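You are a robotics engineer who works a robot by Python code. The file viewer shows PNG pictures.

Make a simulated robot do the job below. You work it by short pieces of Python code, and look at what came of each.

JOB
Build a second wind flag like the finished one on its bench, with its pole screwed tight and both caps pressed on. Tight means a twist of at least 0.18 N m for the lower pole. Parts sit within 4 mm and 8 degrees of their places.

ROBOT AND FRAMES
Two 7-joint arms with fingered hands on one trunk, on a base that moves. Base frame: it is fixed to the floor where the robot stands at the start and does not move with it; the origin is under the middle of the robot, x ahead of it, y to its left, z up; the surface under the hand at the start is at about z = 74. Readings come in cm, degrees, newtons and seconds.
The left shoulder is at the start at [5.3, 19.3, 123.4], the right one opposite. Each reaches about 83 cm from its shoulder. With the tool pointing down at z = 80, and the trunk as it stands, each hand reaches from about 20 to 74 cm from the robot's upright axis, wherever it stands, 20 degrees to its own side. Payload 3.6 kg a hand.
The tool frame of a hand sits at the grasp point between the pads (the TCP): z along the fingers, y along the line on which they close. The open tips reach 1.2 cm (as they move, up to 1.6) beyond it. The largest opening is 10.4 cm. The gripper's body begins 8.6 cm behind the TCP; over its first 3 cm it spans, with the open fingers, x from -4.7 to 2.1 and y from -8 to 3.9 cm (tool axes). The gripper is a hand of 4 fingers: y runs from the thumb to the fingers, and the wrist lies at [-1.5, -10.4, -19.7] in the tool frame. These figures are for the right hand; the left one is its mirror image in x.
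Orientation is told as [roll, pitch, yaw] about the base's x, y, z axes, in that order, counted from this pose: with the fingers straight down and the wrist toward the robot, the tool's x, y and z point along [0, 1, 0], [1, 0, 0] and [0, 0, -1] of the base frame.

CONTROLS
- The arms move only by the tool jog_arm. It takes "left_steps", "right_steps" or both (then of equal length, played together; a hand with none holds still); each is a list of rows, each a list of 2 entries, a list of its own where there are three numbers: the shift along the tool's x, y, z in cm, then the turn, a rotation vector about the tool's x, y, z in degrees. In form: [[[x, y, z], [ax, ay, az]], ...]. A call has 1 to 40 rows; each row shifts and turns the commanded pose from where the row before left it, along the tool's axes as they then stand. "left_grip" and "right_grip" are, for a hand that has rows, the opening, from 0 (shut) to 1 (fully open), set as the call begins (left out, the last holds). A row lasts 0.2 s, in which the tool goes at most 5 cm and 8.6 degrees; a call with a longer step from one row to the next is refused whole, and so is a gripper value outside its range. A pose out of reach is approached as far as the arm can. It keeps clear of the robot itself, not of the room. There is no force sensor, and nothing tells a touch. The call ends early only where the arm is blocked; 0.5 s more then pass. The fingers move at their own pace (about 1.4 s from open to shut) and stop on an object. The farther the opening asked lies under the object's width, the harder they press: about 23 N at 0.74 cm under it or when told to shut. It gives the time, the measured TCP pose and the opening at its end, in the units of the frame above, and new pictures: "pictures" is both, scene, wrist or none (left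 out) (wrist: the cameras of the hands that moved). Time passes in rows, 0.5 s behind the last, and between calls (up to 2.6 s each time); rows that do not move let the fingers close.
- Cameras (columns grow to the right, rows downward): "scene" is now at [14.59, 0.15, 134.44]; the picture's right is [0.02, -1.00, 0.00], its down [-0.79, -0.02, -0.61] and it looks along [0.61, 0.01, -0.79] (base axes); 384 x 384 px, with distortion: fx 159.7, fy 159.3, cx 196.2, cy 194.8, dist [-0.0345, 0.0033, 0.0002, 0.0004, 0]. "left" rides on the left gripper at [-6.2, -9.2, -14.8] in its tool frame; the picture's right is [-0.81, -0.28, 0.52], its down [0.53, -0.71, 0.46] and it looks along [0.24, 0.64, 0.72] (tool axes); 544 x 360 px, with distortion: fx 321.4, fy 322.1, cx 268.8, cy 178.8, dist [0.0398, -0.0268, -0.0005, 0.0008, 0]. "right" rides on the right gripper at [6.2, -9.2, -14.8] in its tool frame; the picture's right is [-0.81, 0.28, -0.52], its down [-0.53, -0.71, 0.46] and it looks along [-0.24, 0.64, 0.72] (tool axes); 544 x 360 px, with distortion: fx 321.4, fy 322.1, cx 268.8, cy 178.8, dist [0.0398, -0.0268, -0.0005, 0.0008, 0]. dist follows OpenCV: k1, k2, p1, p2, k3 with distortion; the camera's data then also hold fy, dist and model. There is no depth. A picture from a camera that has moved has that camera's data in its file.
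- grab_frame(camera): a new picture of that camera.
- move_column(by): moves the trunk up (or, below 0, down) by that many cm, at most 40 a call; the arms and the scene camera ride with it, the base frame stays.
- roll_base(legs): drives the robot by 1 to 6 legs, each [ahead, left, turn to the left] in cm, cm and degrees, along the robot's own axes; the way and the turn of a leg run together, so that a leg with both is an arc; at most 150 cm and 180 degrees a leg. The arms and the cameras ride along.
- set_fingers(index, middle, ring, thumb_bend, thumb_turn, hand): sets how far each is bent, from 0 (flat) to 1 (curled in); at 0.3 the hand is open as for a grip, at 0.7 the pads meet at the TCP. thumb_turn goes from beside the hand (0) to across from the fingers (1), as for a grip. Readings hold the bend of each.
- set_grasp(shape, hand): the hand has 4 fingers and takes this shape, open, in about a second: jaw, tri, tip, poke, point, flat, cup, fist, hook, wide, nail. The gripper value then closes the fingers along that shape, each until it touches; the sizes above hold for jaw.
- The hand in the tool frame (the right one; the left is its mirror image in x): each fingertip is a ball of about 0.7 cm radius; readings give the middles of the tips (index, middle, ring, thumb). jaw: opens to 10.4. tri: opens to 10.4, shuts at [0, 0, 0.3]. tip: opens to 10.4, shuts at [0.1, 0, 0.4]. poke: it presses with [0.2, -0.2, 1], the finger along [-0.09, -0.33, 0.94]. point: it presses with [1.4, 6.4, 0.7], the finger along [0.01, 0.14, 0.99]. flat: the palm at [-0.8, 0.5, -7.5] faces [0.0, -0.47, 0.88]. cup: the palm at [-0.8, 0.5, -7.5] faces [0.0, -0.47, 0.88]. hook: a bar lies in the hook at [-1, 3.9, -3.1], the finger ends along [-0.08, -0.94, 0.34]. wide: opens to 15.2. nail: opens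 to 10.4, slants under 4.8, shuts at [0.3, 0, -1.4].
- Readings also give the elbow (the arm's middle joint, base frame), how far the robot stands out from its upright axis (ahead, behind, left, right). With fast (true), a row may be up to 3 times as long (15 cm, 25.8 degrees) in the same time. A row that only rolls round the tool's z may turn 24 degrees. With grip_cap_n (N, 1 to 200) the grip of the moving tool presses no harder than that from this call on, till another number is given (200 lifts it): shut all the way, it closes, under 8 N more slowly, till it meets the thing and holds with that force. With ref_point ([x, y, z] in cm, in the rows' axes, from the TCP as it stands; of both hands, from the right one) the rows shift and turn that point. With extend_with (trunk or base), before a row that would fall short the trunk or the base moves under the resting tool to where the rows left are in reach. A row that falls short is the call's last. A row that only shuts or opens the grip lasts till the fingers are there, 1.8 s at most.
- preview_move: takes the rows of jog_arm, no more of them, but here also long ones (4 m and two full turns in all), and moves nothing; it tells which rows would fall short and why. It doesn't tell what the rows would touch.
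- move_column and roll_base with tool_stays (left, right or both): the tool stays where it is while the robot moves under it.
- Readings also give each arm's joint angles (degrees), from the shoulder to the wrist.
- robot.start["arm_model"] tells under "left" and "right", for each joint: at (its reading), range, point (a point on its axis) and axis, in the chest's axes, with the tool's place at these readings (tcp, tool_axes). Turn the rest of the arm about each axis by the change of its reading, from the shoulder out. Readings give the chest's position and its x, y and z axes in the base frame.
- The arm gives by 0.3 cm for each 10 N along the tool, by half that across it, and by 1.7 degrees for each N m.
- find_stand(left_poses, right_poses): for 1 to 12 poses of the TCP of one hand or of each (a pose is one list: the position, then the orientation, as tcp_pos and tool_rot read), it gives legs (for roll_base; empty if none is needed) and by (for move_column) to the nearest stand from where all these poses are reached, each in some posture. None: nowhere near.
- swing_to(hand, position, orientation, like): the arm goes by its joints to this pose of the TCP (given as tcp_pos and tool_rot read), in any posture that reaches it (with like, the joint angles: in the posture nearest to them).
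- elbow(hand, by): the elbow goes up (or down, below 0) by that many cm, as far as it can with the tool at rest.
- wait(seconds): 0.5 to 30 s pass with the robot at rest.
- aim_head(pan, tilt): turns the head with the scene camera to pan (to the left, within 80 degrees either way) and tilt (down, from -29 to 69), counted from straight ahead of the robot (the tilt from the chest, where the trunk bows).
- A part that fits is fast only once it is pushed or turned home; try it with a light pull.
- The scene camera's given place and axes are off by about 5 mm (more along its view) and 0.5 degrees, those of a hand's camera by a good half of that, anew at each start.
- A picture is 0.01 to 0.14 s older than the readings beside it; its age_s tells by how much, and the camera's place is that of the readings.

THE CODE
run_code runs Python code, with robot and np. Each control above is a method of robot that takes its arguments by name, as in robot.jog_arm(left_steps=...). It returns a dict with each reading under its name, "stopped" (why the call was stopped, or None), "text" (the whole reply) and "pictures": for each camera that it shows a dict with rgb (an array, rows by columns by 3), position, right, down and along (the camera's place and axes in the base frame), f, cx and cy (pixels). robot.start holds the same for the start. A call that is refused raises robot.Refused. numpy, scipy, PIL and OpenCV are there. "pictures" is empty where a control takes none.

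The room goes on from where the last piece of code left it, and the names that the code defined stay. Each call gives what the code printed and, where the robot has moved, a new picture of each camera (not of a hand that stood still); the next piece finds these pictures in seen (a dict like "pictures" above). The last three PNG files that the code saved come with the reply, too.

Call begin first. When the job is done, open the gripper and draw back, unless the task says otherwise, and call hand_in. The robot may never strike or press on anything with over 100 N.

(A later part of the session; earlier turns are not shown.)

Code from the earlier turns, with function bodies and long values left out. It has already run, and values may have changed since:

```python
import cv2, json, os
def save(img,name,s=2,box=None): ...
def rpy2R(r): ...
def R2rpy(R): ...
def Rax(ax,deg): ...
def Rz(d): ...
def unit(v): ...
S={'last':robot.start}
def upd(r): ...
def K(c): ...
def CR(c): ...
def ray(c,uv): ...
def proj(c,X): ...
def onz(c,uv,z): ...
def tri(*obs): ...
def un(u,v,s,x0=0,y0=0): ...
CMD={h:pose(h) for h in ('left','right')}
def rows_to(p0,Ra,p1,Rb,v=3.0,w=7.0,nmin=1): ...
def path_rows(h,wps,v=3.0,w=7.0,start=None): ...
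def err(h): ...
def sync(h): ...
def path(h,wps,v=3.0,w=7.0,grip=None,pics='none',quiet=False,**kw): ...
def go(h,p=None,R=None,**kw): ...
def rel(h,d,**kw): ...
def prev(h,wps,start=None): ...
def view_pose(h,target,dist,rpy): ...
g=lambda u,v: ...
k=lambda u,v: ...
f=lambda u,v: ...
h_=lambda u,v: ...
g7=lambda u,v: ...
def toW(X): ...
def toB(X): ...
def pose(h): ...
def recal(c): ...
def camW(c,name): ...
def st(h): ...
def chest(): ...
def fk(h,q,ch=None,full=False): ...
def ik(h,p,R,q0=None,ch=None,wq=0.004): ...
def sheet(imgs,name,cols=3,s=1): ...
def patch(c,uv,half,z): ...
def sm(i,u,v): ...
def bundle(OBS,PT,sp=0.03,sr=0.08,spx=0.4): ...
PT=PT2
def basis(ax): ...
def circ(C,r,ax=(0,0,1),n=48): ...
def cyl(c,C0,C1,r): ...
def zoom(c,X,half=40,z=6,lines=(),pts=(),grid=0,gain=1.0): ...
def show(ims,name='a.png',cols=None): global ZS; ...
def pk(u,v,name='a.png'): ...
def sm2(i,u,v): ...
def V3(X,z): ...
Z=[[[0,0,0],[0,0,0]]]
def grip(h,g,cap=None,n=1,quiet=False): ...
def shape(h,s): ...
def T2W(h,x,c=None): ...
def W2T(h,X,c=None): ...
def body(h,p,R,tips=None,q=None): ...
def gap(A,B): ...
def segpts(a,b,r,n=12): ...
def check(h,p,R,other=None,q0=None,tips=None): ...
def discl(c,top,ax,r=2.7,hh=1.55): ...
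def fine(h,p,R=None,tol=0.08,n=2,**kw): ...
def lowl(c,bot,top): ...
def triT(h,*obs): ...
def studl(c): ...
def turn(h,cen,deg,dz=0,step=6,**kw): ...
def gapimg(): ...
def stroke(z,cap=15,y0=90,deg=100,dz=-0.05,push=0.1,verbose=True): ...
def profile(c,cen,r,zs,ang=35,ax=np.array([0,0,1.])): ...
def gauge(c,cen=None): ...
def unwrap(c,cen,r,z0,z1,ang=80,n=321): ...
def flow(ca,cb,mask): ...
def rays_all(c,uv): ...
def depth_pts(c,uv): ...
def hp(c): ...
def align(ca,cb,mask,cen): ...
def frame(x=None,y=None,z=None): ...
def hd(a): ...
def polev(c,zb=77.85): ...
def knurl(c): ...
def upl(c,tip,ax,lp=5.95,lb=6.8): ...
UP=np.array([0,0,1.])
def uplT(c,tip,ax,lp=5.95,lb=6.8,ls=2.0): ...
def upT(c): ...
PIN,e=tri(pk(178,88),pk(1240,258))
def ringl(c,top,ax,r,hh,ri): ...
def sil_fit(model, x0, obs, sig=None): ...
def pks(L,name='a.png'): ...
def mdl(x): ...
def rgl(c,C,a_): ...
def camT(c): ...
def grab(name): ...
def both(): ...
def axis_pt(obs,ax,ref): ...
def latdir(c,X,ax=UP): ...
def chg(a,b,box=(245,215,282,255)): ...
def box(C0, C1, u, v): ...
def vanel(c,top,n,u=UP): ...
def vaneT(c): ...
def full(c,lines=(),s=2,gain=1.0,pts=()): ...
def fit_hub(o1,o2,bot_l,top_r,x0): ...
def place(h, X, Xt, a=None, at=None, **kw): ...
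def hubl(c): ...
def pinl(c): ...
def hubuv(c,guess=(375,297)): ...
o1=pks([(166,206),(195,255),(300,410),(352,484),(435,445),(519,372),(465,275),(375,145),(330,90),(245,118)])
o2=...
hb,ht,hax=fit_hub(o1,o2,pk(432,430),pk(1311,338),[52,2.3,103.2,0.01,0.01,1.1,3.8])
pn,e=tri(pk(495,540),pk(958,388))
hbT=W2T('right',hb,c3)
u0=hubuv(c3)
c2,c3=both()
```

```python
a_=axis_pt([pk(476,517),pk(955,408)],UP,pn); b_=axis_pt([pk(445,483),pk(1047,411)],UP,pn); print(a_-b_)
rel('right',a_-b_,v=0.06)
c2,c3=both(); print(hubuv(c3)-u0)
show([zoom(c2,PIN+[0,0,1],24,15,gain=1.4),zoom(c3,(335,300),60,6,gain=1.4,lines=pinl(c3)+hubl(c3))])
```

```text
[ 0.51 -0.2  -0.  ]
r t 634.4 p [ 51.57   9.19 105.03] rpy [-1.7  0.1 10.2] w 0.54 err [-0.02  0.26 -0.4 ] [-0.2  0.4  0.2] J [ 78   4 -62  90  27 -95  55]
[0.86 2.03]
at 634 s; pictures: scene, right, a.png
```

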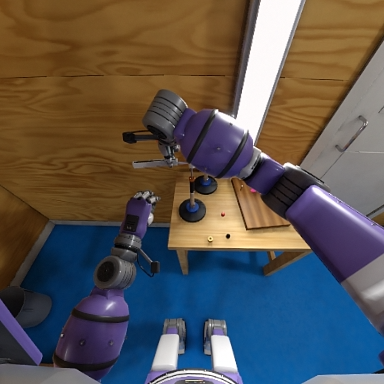

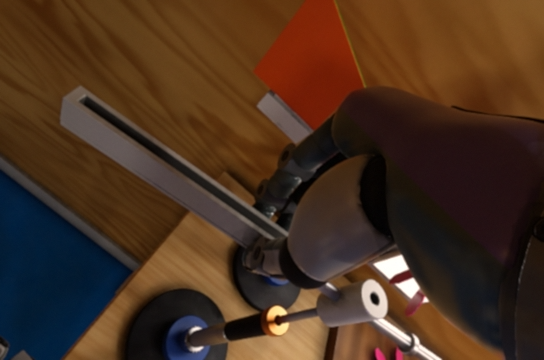

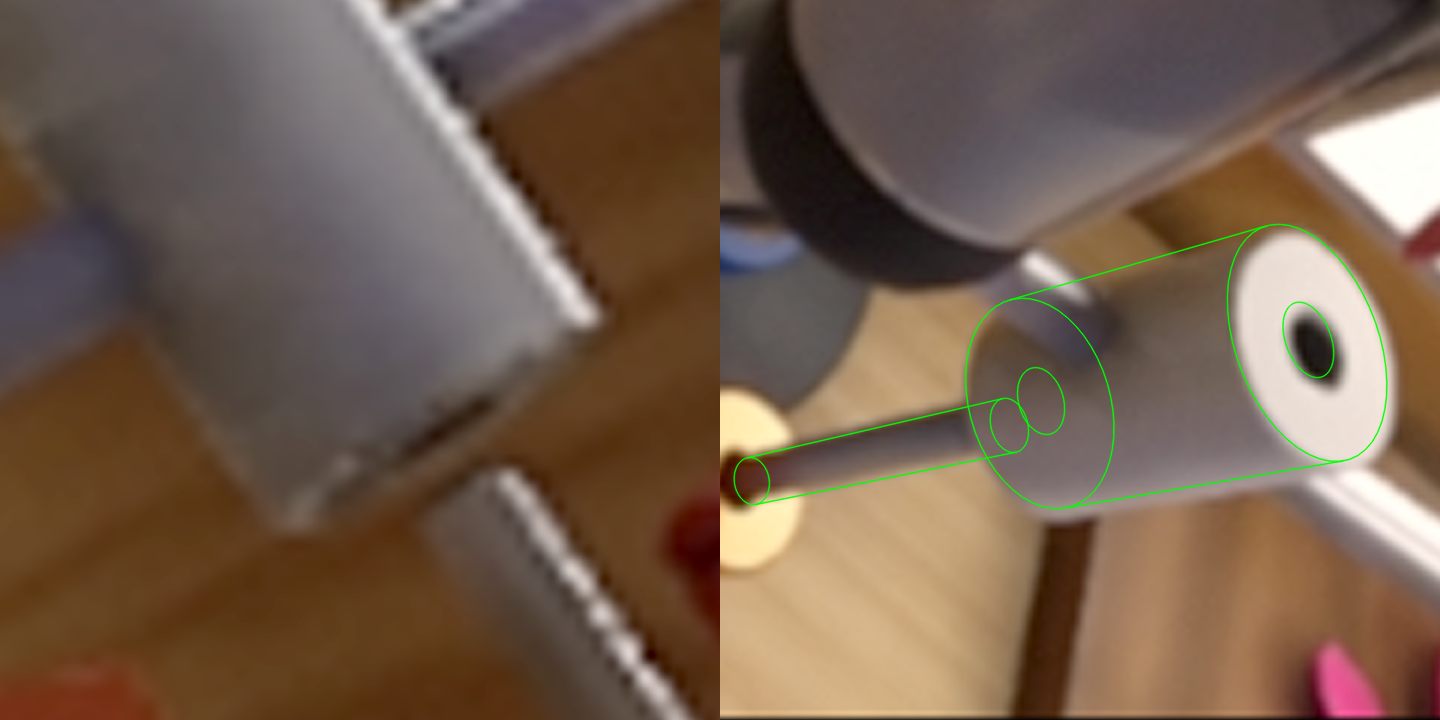

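```python
a_=axis_pt([pk(467,490),pk(955,438)],UP,pn); b_=axis_pt([pk(443,427),pk(1047,411)],UP,pn); print(a_-b_)
rel('right',(a_-b_)*0.85,v=0.05)
u0=hubuv(grab('right')); CL=[];CRr=[]
for dz in(0.3,0.3,0.3,0.4):
    rel('right',[0,0,-dz],v=0.1); a_,b_=both(); k_=hubuv(b_)-u0; print(k_); CL.append(a_); CRr.append(b_)
    if np.hypot(*k_[:2])>4: break
show([zoom(c,PIN+[0,0,1],36,5,gain=1.4) for c in CL]+[zoom(c,(340,305),60,3,gain=1.4) for c in CRr],cols=len(CL))
```

```text
[-0.25  0.16  0.  ]
r t 635.7 p [ 51.56   9.42 105.03] rpy [-1.7  0.1 10.2] w 0.54 err [ 0.18  0.36 -0.4 ] [-0.2  0.4  0.2] J [ 78   4 -62  90  27 -95  55]
r t 636.7 p [ 51.54   9.27 104.65] rpy [-1.7  0.1 10.2] w 0.54 err [ 0.16  0.21 -0.48] [-0.2  0.4  0.2] J [ 78   4 -63  90  27 -95  55]
[0.   0.03]
r t 637.6 p [ 51.43   9.34 104.29] rpy [-1.7  0.1 10.2] w 0.54 err [ 0.05  0.27 -0.54] [-0.2  0.4  0.2] J [ 77   4 -63  91  27 -94  55]
[ 1.18 -0.79]
r t 638.5 p [ 51.46   9.39 104.01] rpy [-1.7  0.1 10.2] w 0.62 err [ 0.08  0.33 -0.52] [-0.2  0.4  0.2] J [ 77   4 -63  90  27 -94  55]
[ 3.92 -0.95]
at 639 s; pictures: scene, right, a.png
```

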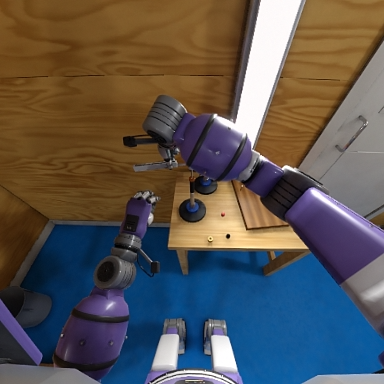

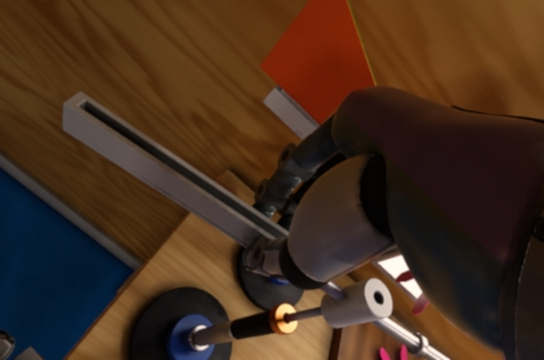

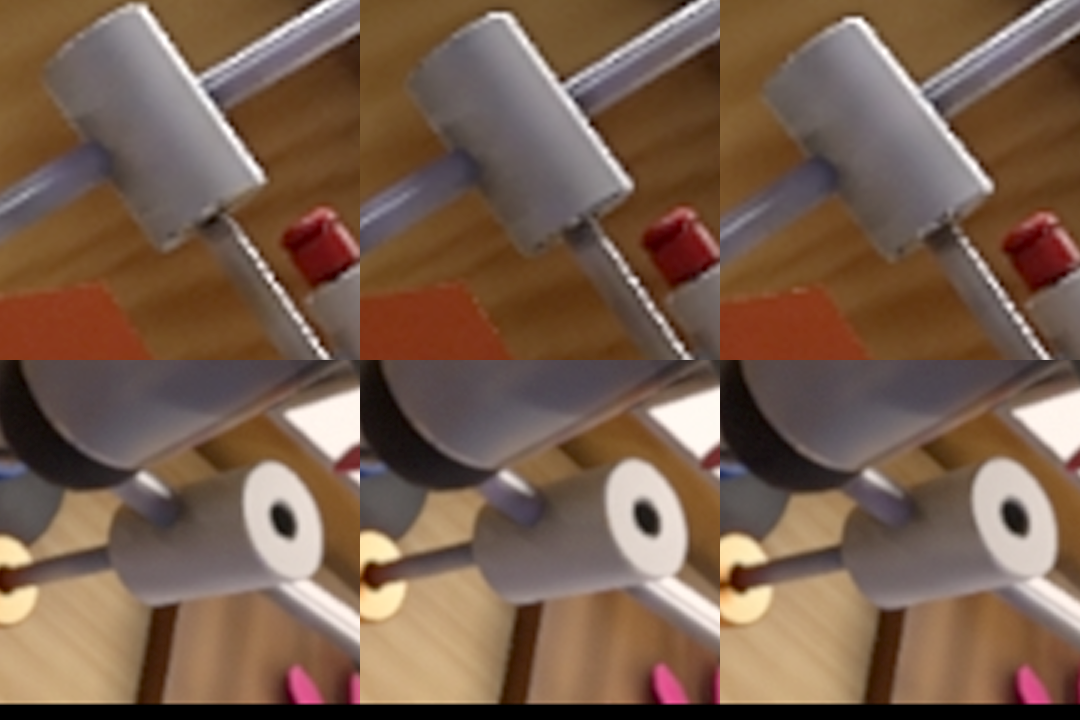

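```python
c2,c3=CL[-1],CRr[-1]
hbT2=hbT
show([zoom(c2,PIN+[0,0,0.3],18,20,gain=1.4),zoom(c3,(335,305),60,6,gain=1.4,lines=pinl(c3)+hubl(c3))])
```

```text
at 639 s; pictures: a.png
```

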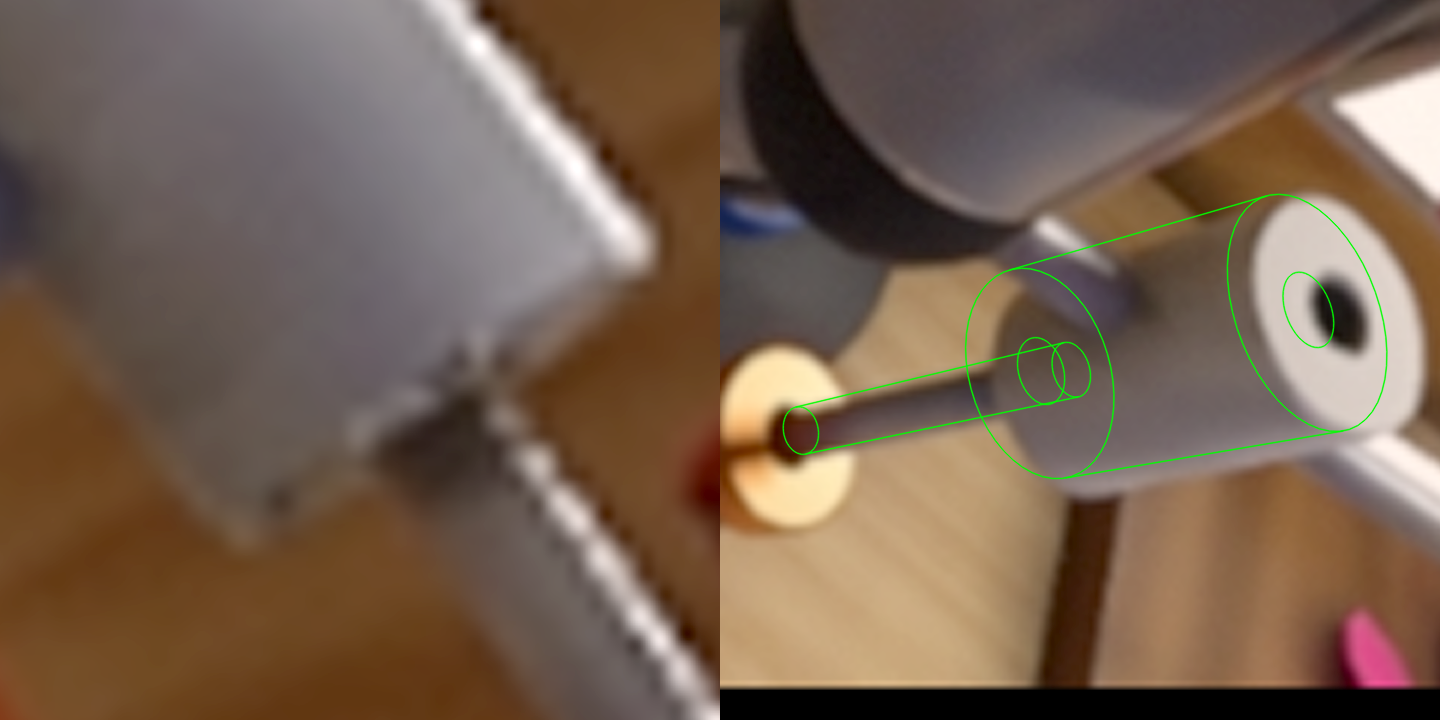

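```python
a_=axis_pt([pk(425,417),pk(985,398)],UP,pn); b_=axis_pt([pk(449,401),pk(1069,390)],UP,pn); print(a_-b_)
d=-latdir(c2,PIN)*0.13; print(d)
CL=[];CRr=[]
for mv in(d,[0,0,-0.2]):
    rel('right',mv,v=0.05); a_,b_=both(); k_=hubuv(b_)-u0; print(k_); CL.append(a_); CRr.append(b_)
show([zoom(c,PIN+[0,0,0.5],24,10,gain=1.4) for c in CL]+[zoom(c,(340,305),60,4,gain=1.4) for c in CRr],cols=len(CL))
```

```text
[ 0.03  0.12 -0.  ]
[ 0.03  0.13 -0.  ]
r t 639.6 p [ 51.58   9.36 104.  ] rpy [-1.8  0.1 10.1] w 0.62 err [ 0.17  0.17 -0.53] [-0.2  0.4  0.1] J [ 77   4 -63  90  26 -94  55]
[1.2 1.2]
r t 640.4 p [ 51.51   9.41 103.87] rpy [-1.7  0.  10.1] w 0.61 err [ 0.1   0.22 -0.46] [-0.1  0.3  0.1] J [ 77   4 -63  90  26 -94  55]
[1.12 1.13]
at 640 s; pictures: scene, a.png
```

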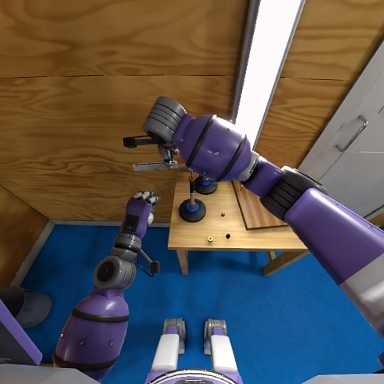

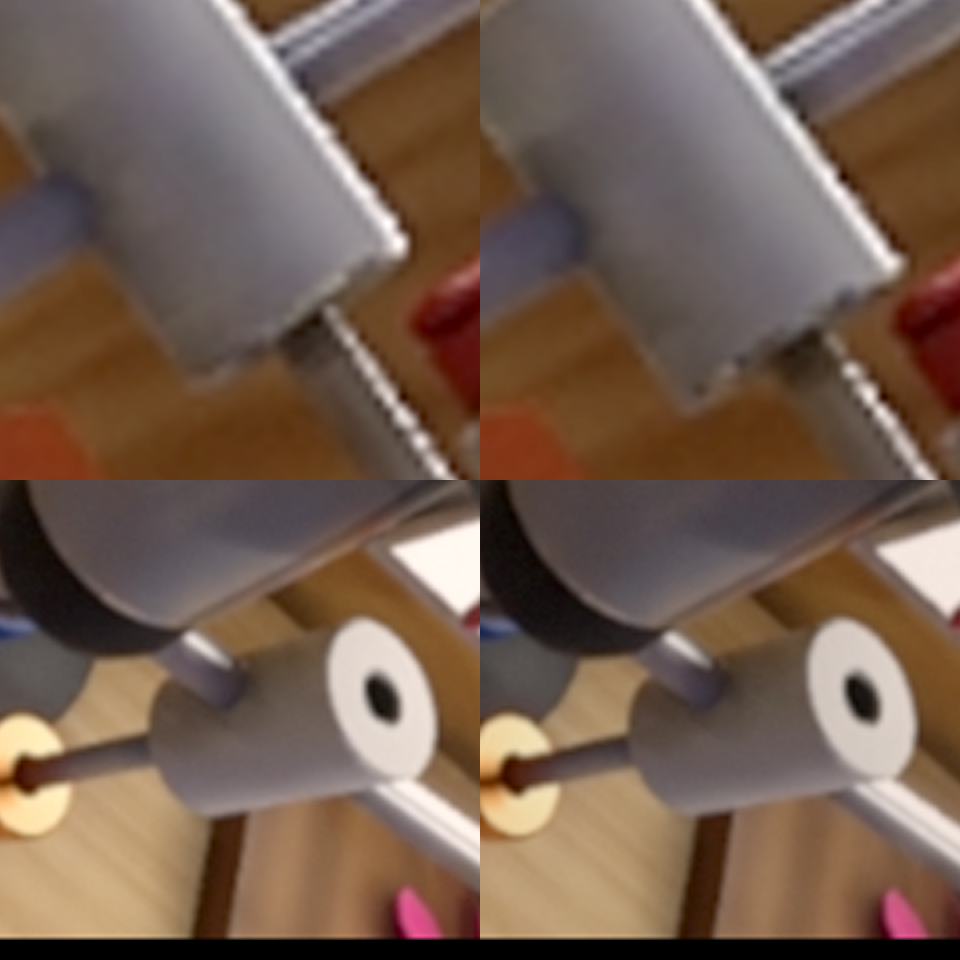

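```python
for i in range(8):
    rel('right',[0,0,-0.5],v=0.15,quiet=True); b_=grab('right'); k_=hubuv(b_)-u0; print(k_,err('right')[0])
    if np.hypot(*k_[:2])>5: break
c2,c3=both()
show([zoom(c2,PIN+[0,0,-2.5],50,7,gain=1.4),zoom(c3,(345,305),50,7,gain=1.4)])
```

```text
[ 1.17 -0.84] [-0.    0.19 -0.44]
[ 0.87 -0.67] [ 0.02  0.09 -0.33]
[ 0.99 -0.92] [ 0.07  0.09 -0.49]
[ 1.64 -1.1 ] [ 0.09  0.28 -0.42]
[ 2.28 -0.35] [ 0.11  0.22 -0.4 ]
[3.29 0.18] [ 0.17  0.14 -0.06]
[4.84 0.02] [0.23 0.24 0.27]
[ 8.55 -2.64] [0.13 0.23 0.66]
at 649 s; pictures: scene, right, a.png
```

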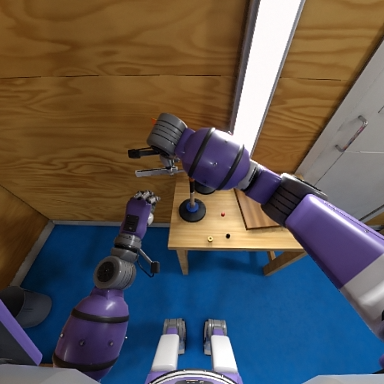

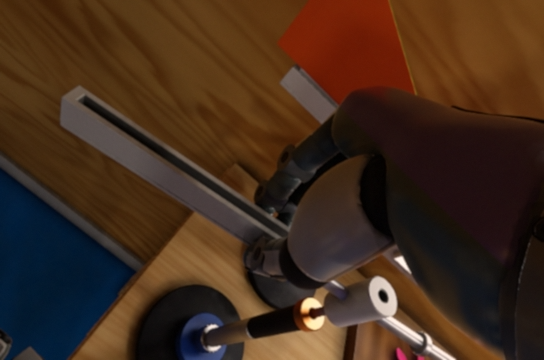

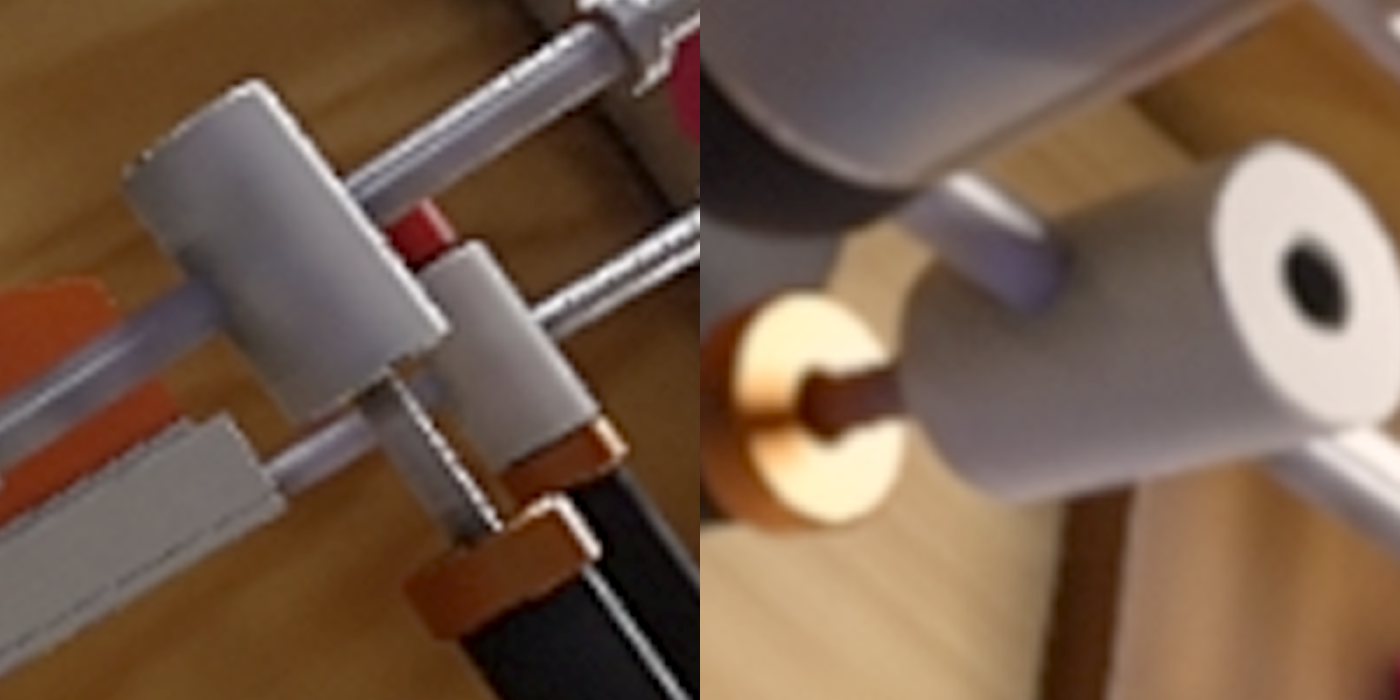

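```python
rel('right',[0,0,1.2],v=0.3); print(hubuv(grab('right'))-u0)
grip('right',0.3)
c2,c3=both()
show([zoom(c2,PIN+[0,0,-2.5],100,3.5,gain=1.4,lines=pinl(c2)+polev(c2)),zoom(c3,(300,270),100,3.5,gain=1.4)])
```

```text
r t 650.1 p [ 51.43   9.29 101.29] rpy [-1.6  0.1 10.1] w 0.43 err [ 0.01  0.11 -0.24] [-0.1  0.4  0.1] J [ 75   5 -65  90  25 -91  56]
[ 4.45 -2.99]
grip 0.3 w 3.07 tips [[0.86, 2.24, 0.37], [-0.82, 2.31, 0.42], [-2.45, -0.74, -5.62], [-0.01, -2.34, 0.28]] bend [0.58, 0.58, 0.95, 0.57, 1.0]
at 652 s; pictures: scene, right, a.png
```

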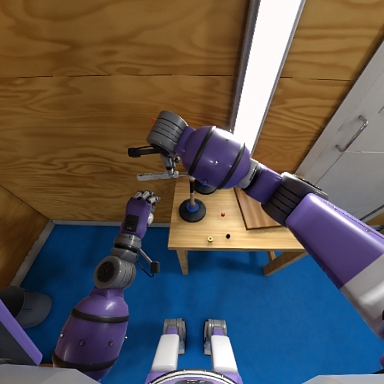

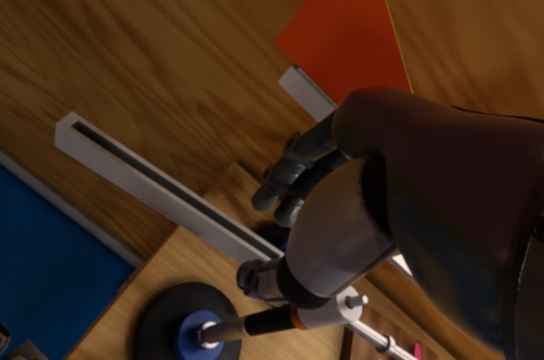

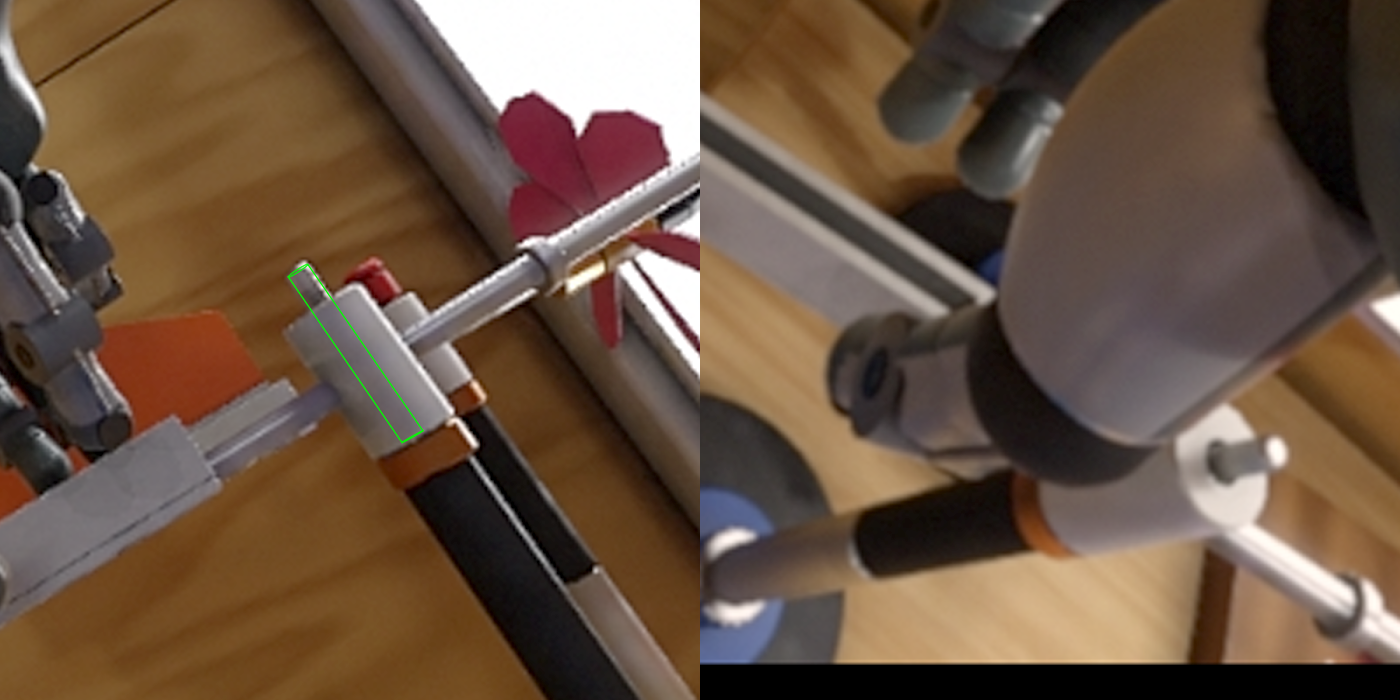

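```python
rel('right',[0,0,6],v=1.5,quiet=True)
RC=PT['red']
path('right',[([46,0,108],[0,0,20]),([44,-12,104],[0,0,20]),(V3(RC,90)+[-2,-1,0],[0,0,20]),(V3(RC,79),[0,0,20])],v=2.5,grip=0.3)
upd(robot.elbow(hand='right',by=-3)); sync('right')
c3=grab('right')
def capl(c,b,ax=UP): return cyl(c,b,b+ax*1.55,.72)
show([zoom(c3,RC,50,6,lines=capl(c3,V3(RC,74.02)))]); st('right')
```

```text
r t 658.1 p [ 49.89 -12.01  78.76] rpy [-0.4  0.4 19.7] w 3.12 err [-0.07  0.12 -0.24] [-0.5  0.2 -0.3] J [ 48  34 -60  86  26 -47  33]
r t 658.9 p [ 49.86 -12.01  78.74] rpy [-0.4  0.4 19.7] w 3.12 err [0. 0. 0.] [0. 0. 0.] J [ 40  29 -47  86  24 -51  23]
at 659 s; pictures: scene, right, a.png
```

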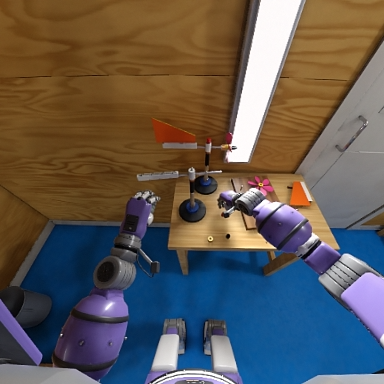

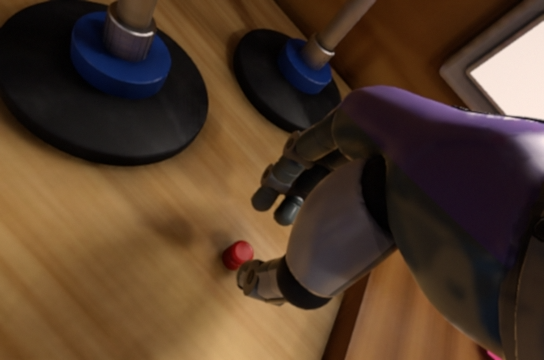

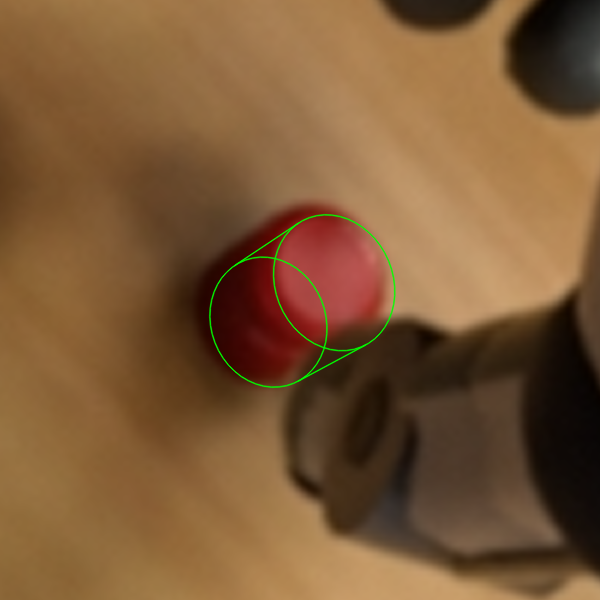

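```python
c_,uv=pk(291,294); RC2=onz(c_,uv,74.8); print(RC2)
fine('right',V3(RC2,75.4),[0,0,20],v=0.8)
grip('right',0,cap=7,n=3); c2=grab('right')
rel('right',[0,0,2],v=0.5); c3=grab('right'); print(S['last']['right_fingertips'])
show([zoom(cc,(262,240),40,8,gain=1.3,lines=capl(cc,T2W('right',[0,-0.05,1.38],cc))) for cc in(c2,c3)])
```

```text
[ 49.92 -12.    74.8 ]
r t 660.8 p [ 49.99 -11.96  75.36] rpy [ 0.2  0.1 20.1] w 3.12 err [-0.06 -0.02 -0.  ] [0.2 0.2 0.1] J [ 40  27 -48  79  25 -44  20]
grip 0 w 0.73 tips [[0.95, 0.92, 0.45], [-0.92, 1.1, 0.4], [-2.46, -0.76, -6.15], [0.0, -1.28, 0.3]] bend [0.68, 0.67, 0.99, 0.66, 1.0]
r t 663.7 p [ 50.2  -12.06  77.4 ] rpy [ 0.2  0.1 20.1] w 0.53 err [ 0.15 -0.12  0.04] [0.2 0.2 0.1] J [ 40  28 -47  83  25 -48  21]
[[0.92, 0.84, 0.41], [-0.92, 1.1, 0.4], [-2.5, -0.39, -6.66], [0.0, -1.28, 0.3]]
at 664 s; pictures: scene, right, a.png
```

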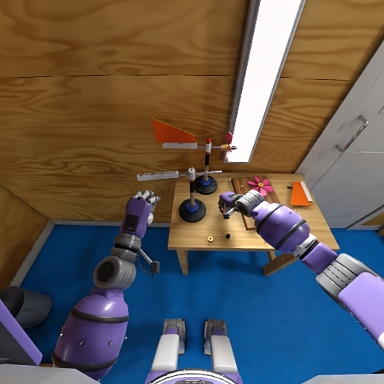

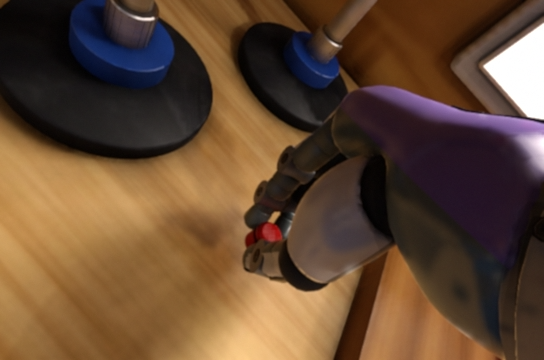

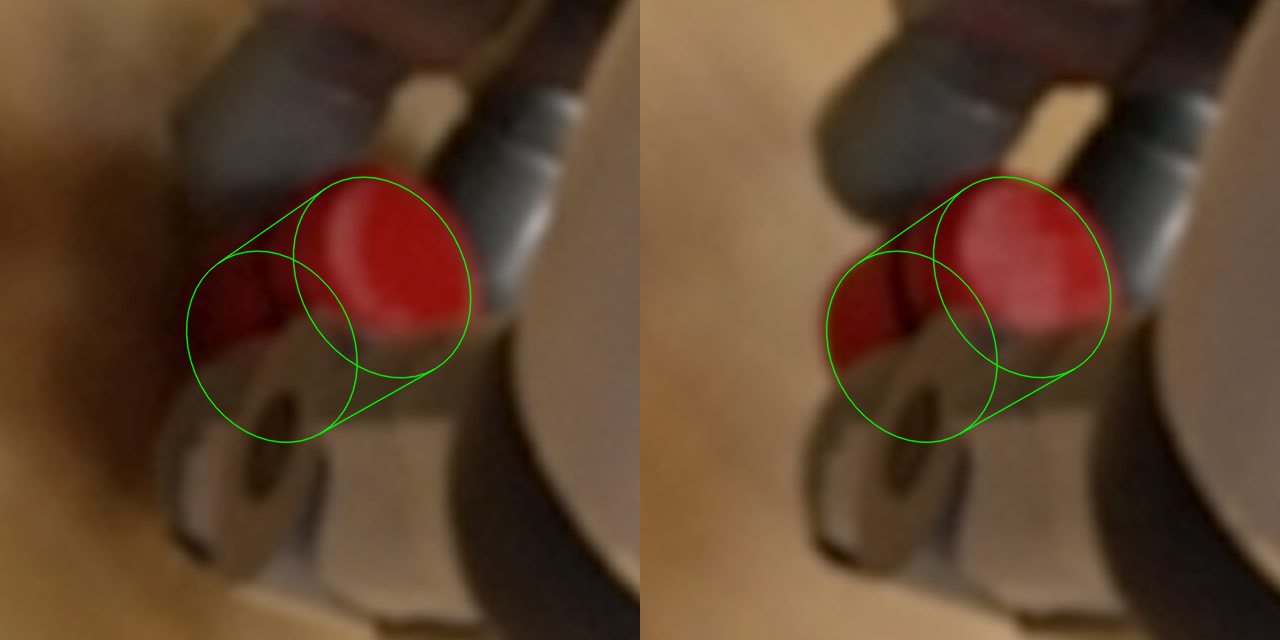

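```python
check('right',V3(pn,103),[0,0,60])
path('right',[([46,-15,88],None),([45,-14,106],[0,0,40]),(V3(pn,106),[0,0,60])],v=2,w=4)
fine('right',V3(pn,103.9),v=0.7)
c2,c3=both()
cbT=np.array([0,0.0,1.38])
def hubw(c): return cyl(c,V3(pn,96.72),V3(pn,100.6),1.1)+cyl(c,V3(pn,100.6),pn,.28)
show([zoom(c2,pn+[0,0,0.5],30,12,gain=1.4,lines=capl(c2,T2W('right',cbT,c2))+hubw(c2)),zoom(c3,(250,250),45,8,gain=1.4,lines=capl(c3,T2W('right',cbT,c3))+hubw(c3))])
```

```text
r [ 52.22   2.21 103.  ] q [ 70  17 -47  89  59 -78 -10] e0.00 other12.9 table27.7 {'model': np.float64(9.3), 'wall': np.float64(17.9), 'base': np.float64(22.2), 'vane': np.float64(-1.5), 'pole': np.float64(-0.6)}
r t 669.2 p [ 51.99   1.99 106.14] rpy [ 0.  -0.3 60.2] w 0.51 err [-0.23 -0.22  0.14] [ 0.3 -0.1  0.2] J [ 74  19 -48  90  62 -80  -7]
r t 671.5 p [ 52.37   2.12 103.84] rpy [-0.1 -0.3 60.2] w 0.51 err [ 0.02 -0.32 -0.05] [ 0.2 -0.2  0.2] J [ 72  19 -49  89  61 -77  -8]
at 672 s; pictures: scene, right, a.png
```

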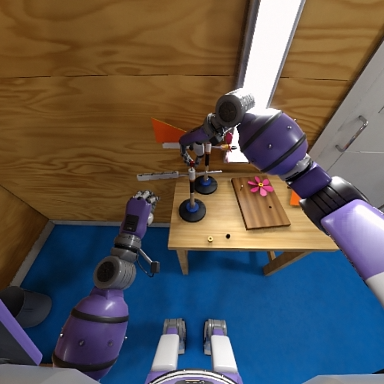

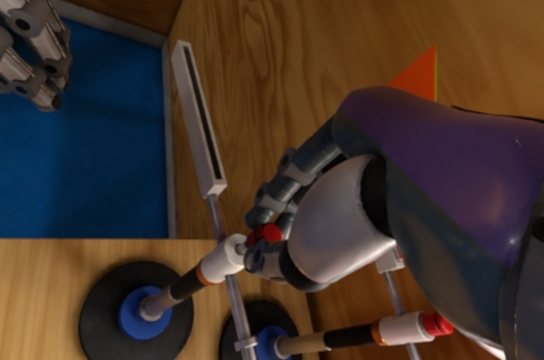

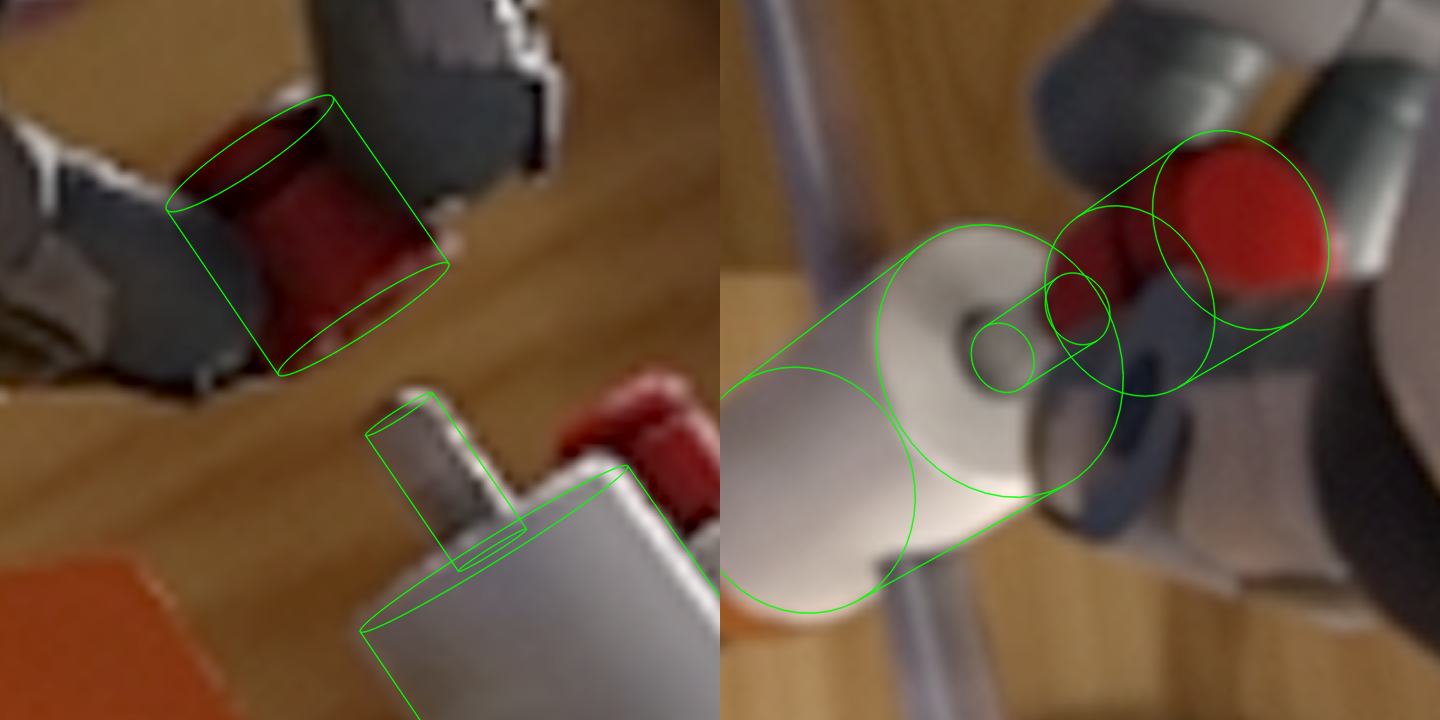

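```python
a_=axis_pt([pk(398,410),pk(1000,355)],UP,pn); b_=axis_pt([pk(368,308),pk(1134,304)],UP,pn); print(a_-b_)
rel('right',a_-b_+[0,0,-0.35],v=0.15)
c2,c3=both()
show([zoom(c2,pn+[0,0,0.5],24,15,gain=1.6,lines=capl(c2,T2W('right',cbT,c2))+hubw(c2)),zoom(c3,(250,248),36,10,gain=1.4,lines=capl(c3,T2W('right',cbT,c3))+hubw(c3))])
```

```text
[-0.01  0.25  0.  ]
r t 672.4 p [ 52.31   2.37 103.8 ] rpy [ 0.  -0.3 60.2] w 0.51 err [-0.02 -0.31  0.26] [ 0.3 -0.1  0.2] J [ 72  18 -49  89  61 -77  -8]
at 672 s; pictures: scene, right, a.png
```

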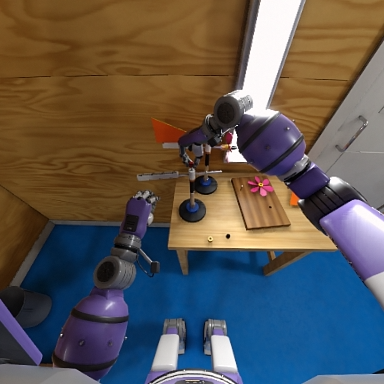

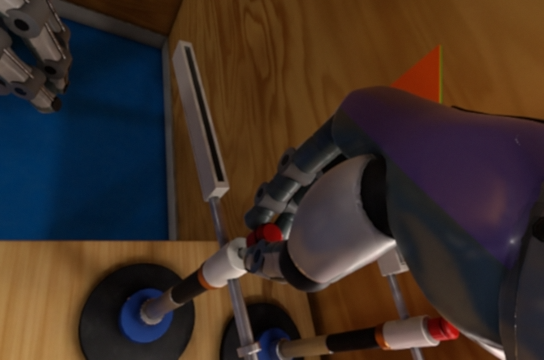

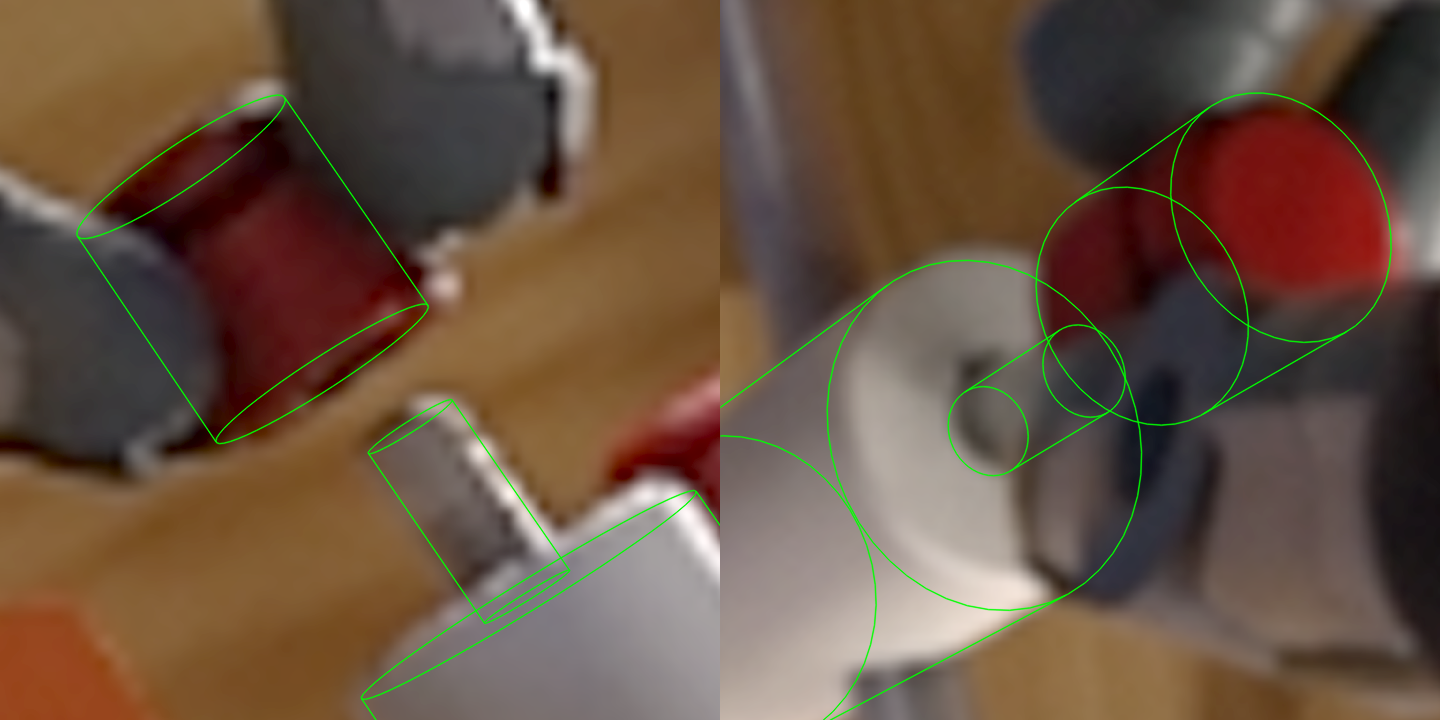

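```python
a_=axis_pt([pk(405,418),pk(1003,410)],UP,pn); b_=axis_pt([pk(342,366),pk(1148,310)],UP,pn); print(a_-b_)
rel('right',(a_-b_)*0.8,v=0.05)
ref=grab('right'); CL=[grab('left')];CRr=[ref]
for dz in(0.25,0.25,0.25):
    rel('right',[0,0,-dz],v=0.1); a_,b_=both(); k_=chg(ref,b_,(250,218,284,244)); print(k_); CL.append(a_); CRr.append(b_)
    if np.hypot(*k_[:2])>1.5: break
show([zoom(c,pn+[0,0,0.3],20,9,gain=1.6) for c in CL]+[zoom(c,(258,240),30,6,gain=1.4) for c in CRr],cols=len(CL))
```

```text
[-0.11 -0.1   0.  ]
r t 673.2 p [ 52.13   2.22 103.66] rpy [-0.1 -0.5 60.2] w 0.51 err [-0.11 -0.38  0.12] [ 0.4 -0.3  0.2] J [ 72  19 -49  89  61 -77  -8]
r t 674.2 p [ 52.2    2.27 103.41] rpy [-0.  -0.2 60.2] w 0.51 err [-0.03 -0.33  0.12] [ 0.2 -0.1  0.2] J [ 72  19 -49  89  61 -77  -9]
(-0.06, -0.03, 0.998)
r t 675.3 p [ 52.31   2.42 103.22] rpy [-0.  -0.2 60.2] w 0.51 err [ 0.07 -0.18  0.18] [ 0.2 -0.1  0.2] J [ 72  19 -50  88  60 -76  -9]
(-0.1, -0.0, 0.994)
r t 676.1 p [ 52.23   2.41 102.95] rpy [-0.  -0.2 60.2] w 0.51 err [-0.01 -0.19  0.16] [ 0.2 -0.1  0.2] J [ 71  19 -50  89  60 -76  -9]
(0.01, -0.0, 0.996)
at 676 s; pictures: scene, right, a.png
```

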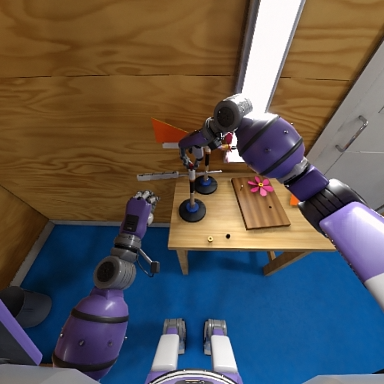

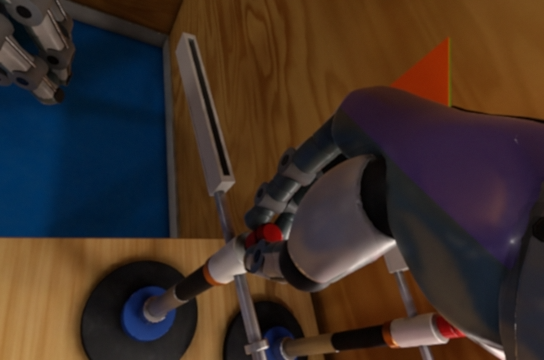

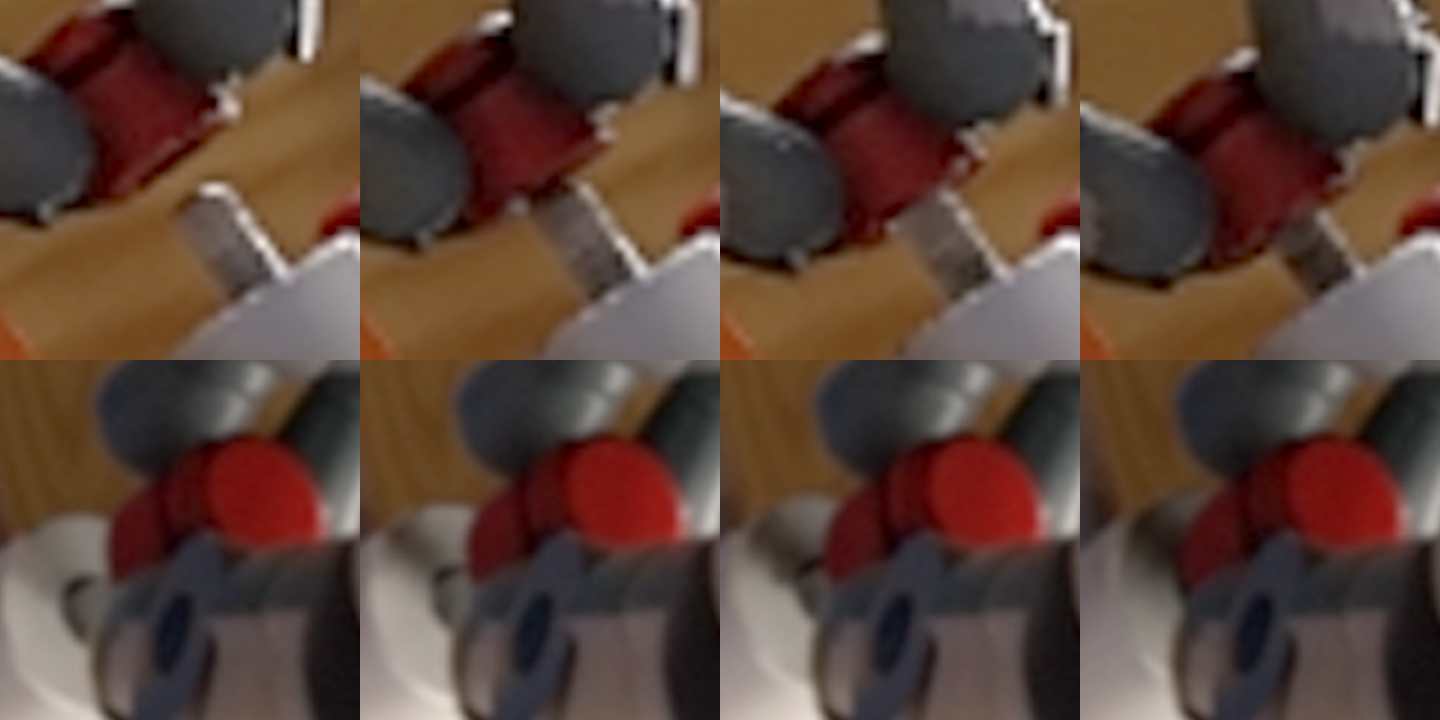

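```python
CL=[];CRr=[]
for dz in(0.2,0.2,0.2,0.2):
    rel('right',[0,0,-dz],v=0.1); a_,b_=both(); k_=chg(ref,b_,(250,218,284,244)); print(k_); CL.append(a_); CRr.append(b_)
    if np.hypot(*k_[:2])>2: break
show([zoom(c,pn+[0,0,0.0],20,9,gain=1.6) for c in CL]+[zoom(c,(258,240),30,6,gain=1.4) for c in CRr],cols=len(CL))
```

```text
r t 676.7 p [ 52.19   2.29 102.69] rpy [-0.  -0.2 60.2] w 0.51 err [-0.05 -0.31  0.1 ] [ 0.2 -0.1  0.2] J [ 71  19 -50  88  60 -76  -9]
(-0.06, 0.02, 0.992)
r t 677.2 p [ 52.27   2.39 102.66] rpy [-0.1 -0.2 60.2] w 0.51 err [ 0.03 -0.21  0.27] [ 0.1 -0.2  0.2] J [ 71  19 -50  88  60 -76  -9]
(-0.11, 0.11, 0.987)
r t 677.9 p [ 52.22   2.32 102.36] rpy [-0.  -0.5 60.2] w 0.51 err [-0.02 -0.28  0.17] [ 0.4 -0.2  0.2] J [ 71  19 -50  88  60 -76  -9]
(-0.03, 0.07, 0.985)
r t 678.6 p [ 52.33   2.42 102.11] rpy [-0.  -0.5 60.2] w 0.49 err [ 0.09 -0.18  0.12] [ 0.4 -0.2  0.2] J [ 71  19 -50  88  60 -75  -9]
(-0.09, 0.26, 0.976)
at 679 s; pictures: scene, right, a.png
```

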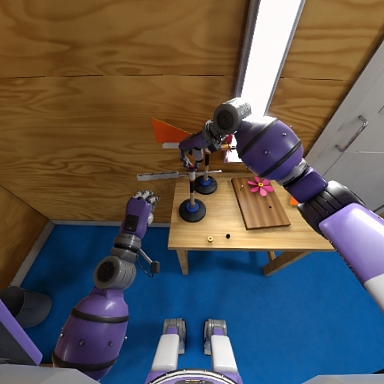

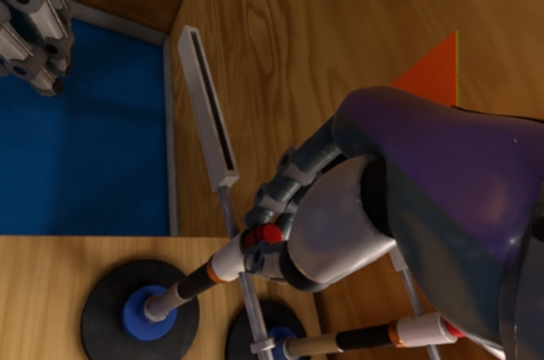

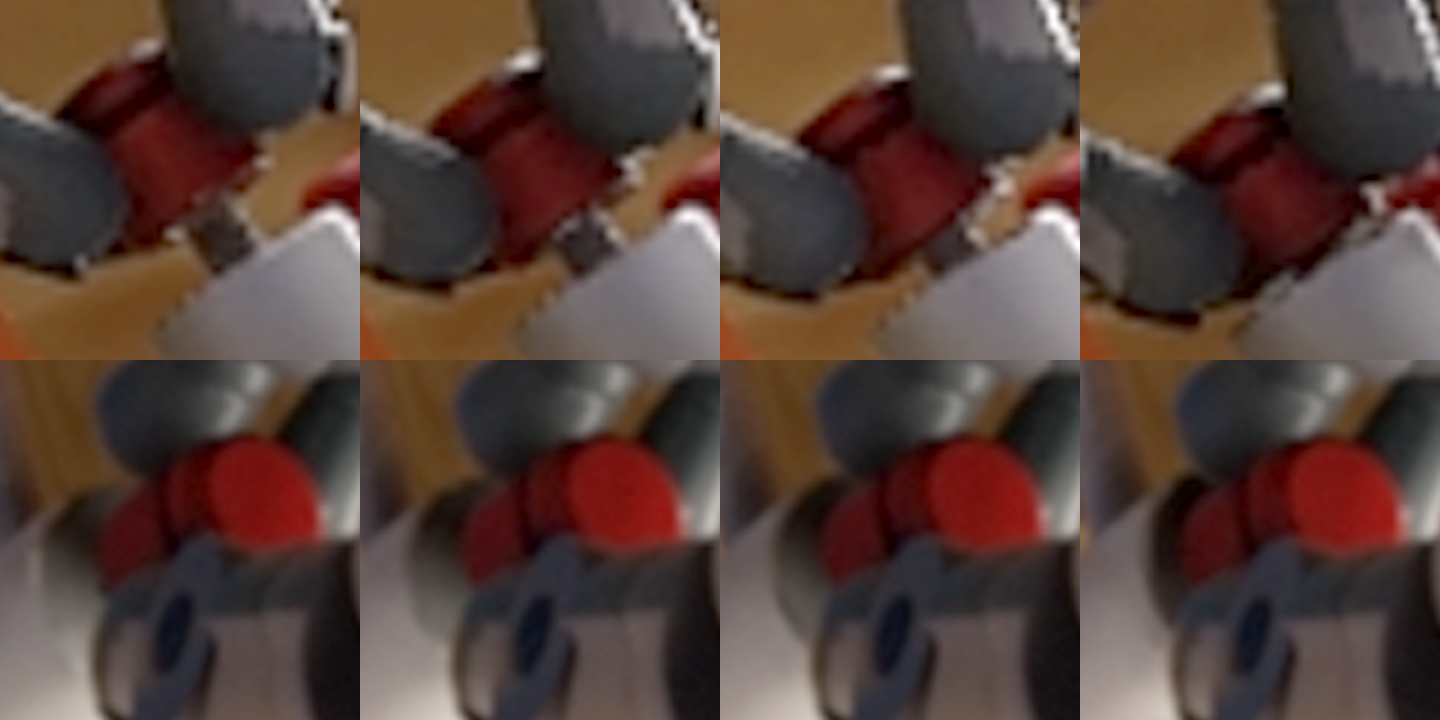

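```python
rel('right',[0,0,-0.12],v=0.1)
grip('right',0.3,quiet=True); rel('right',[0,0,5],v=1.0,quiet=True)
shape('right','poke'); r=grip('right',0,cap=200); 
cpre=grab('left')
Rp=CMD['right'][1]; tipP=np.array(S['last']['right_fingertips'][0]); print(tipP)
fine('right',V3(pn,103.9)-V3(Rp@tipP,0),v=1.0)
c2,c3=both()
show([zoom(c2,pn+[0,0,0.8],30,10,gain=1.5,pts=[T2W('right',tipP,c2)],lines=hubw(c2)),zoom(c3,(255,245),50,6,gain=1.4,pts=[T2W('right',tipP,c3)],lines=hubw(c3))])
```

```text
r t 679.4 p [ 52.33   2.43 102.06] rpy [-0.  -0.5 60.2] w 0.54 err [ 0.09 -0.16  0.19] [ 0.4 -0.2  0.2] J [ 70  19 -50  88  60 -75  -9]
grip 0 w 0.02 tips [[0.27, 0.16, 0.33], [-0.94, -0.33, -4.7], [-2.47, -0.74, -5.53], [0.8, -0.33, -3.94]] bend [0.71, 0.93, 0.95, 1.0, 1.0]
[0.27 0.16 0.33]
r t 686.5 p [ 52.38   2.02 103.93] rpy [-0.  -0.4 60.3] w 0.02 err [-0.01 -0.19  0.11] [ 0.3 -0.2  0.3] J [ 72  19 -49  89  61 -78  -9]
at 687 s; pictures: scene, right, a.png
```

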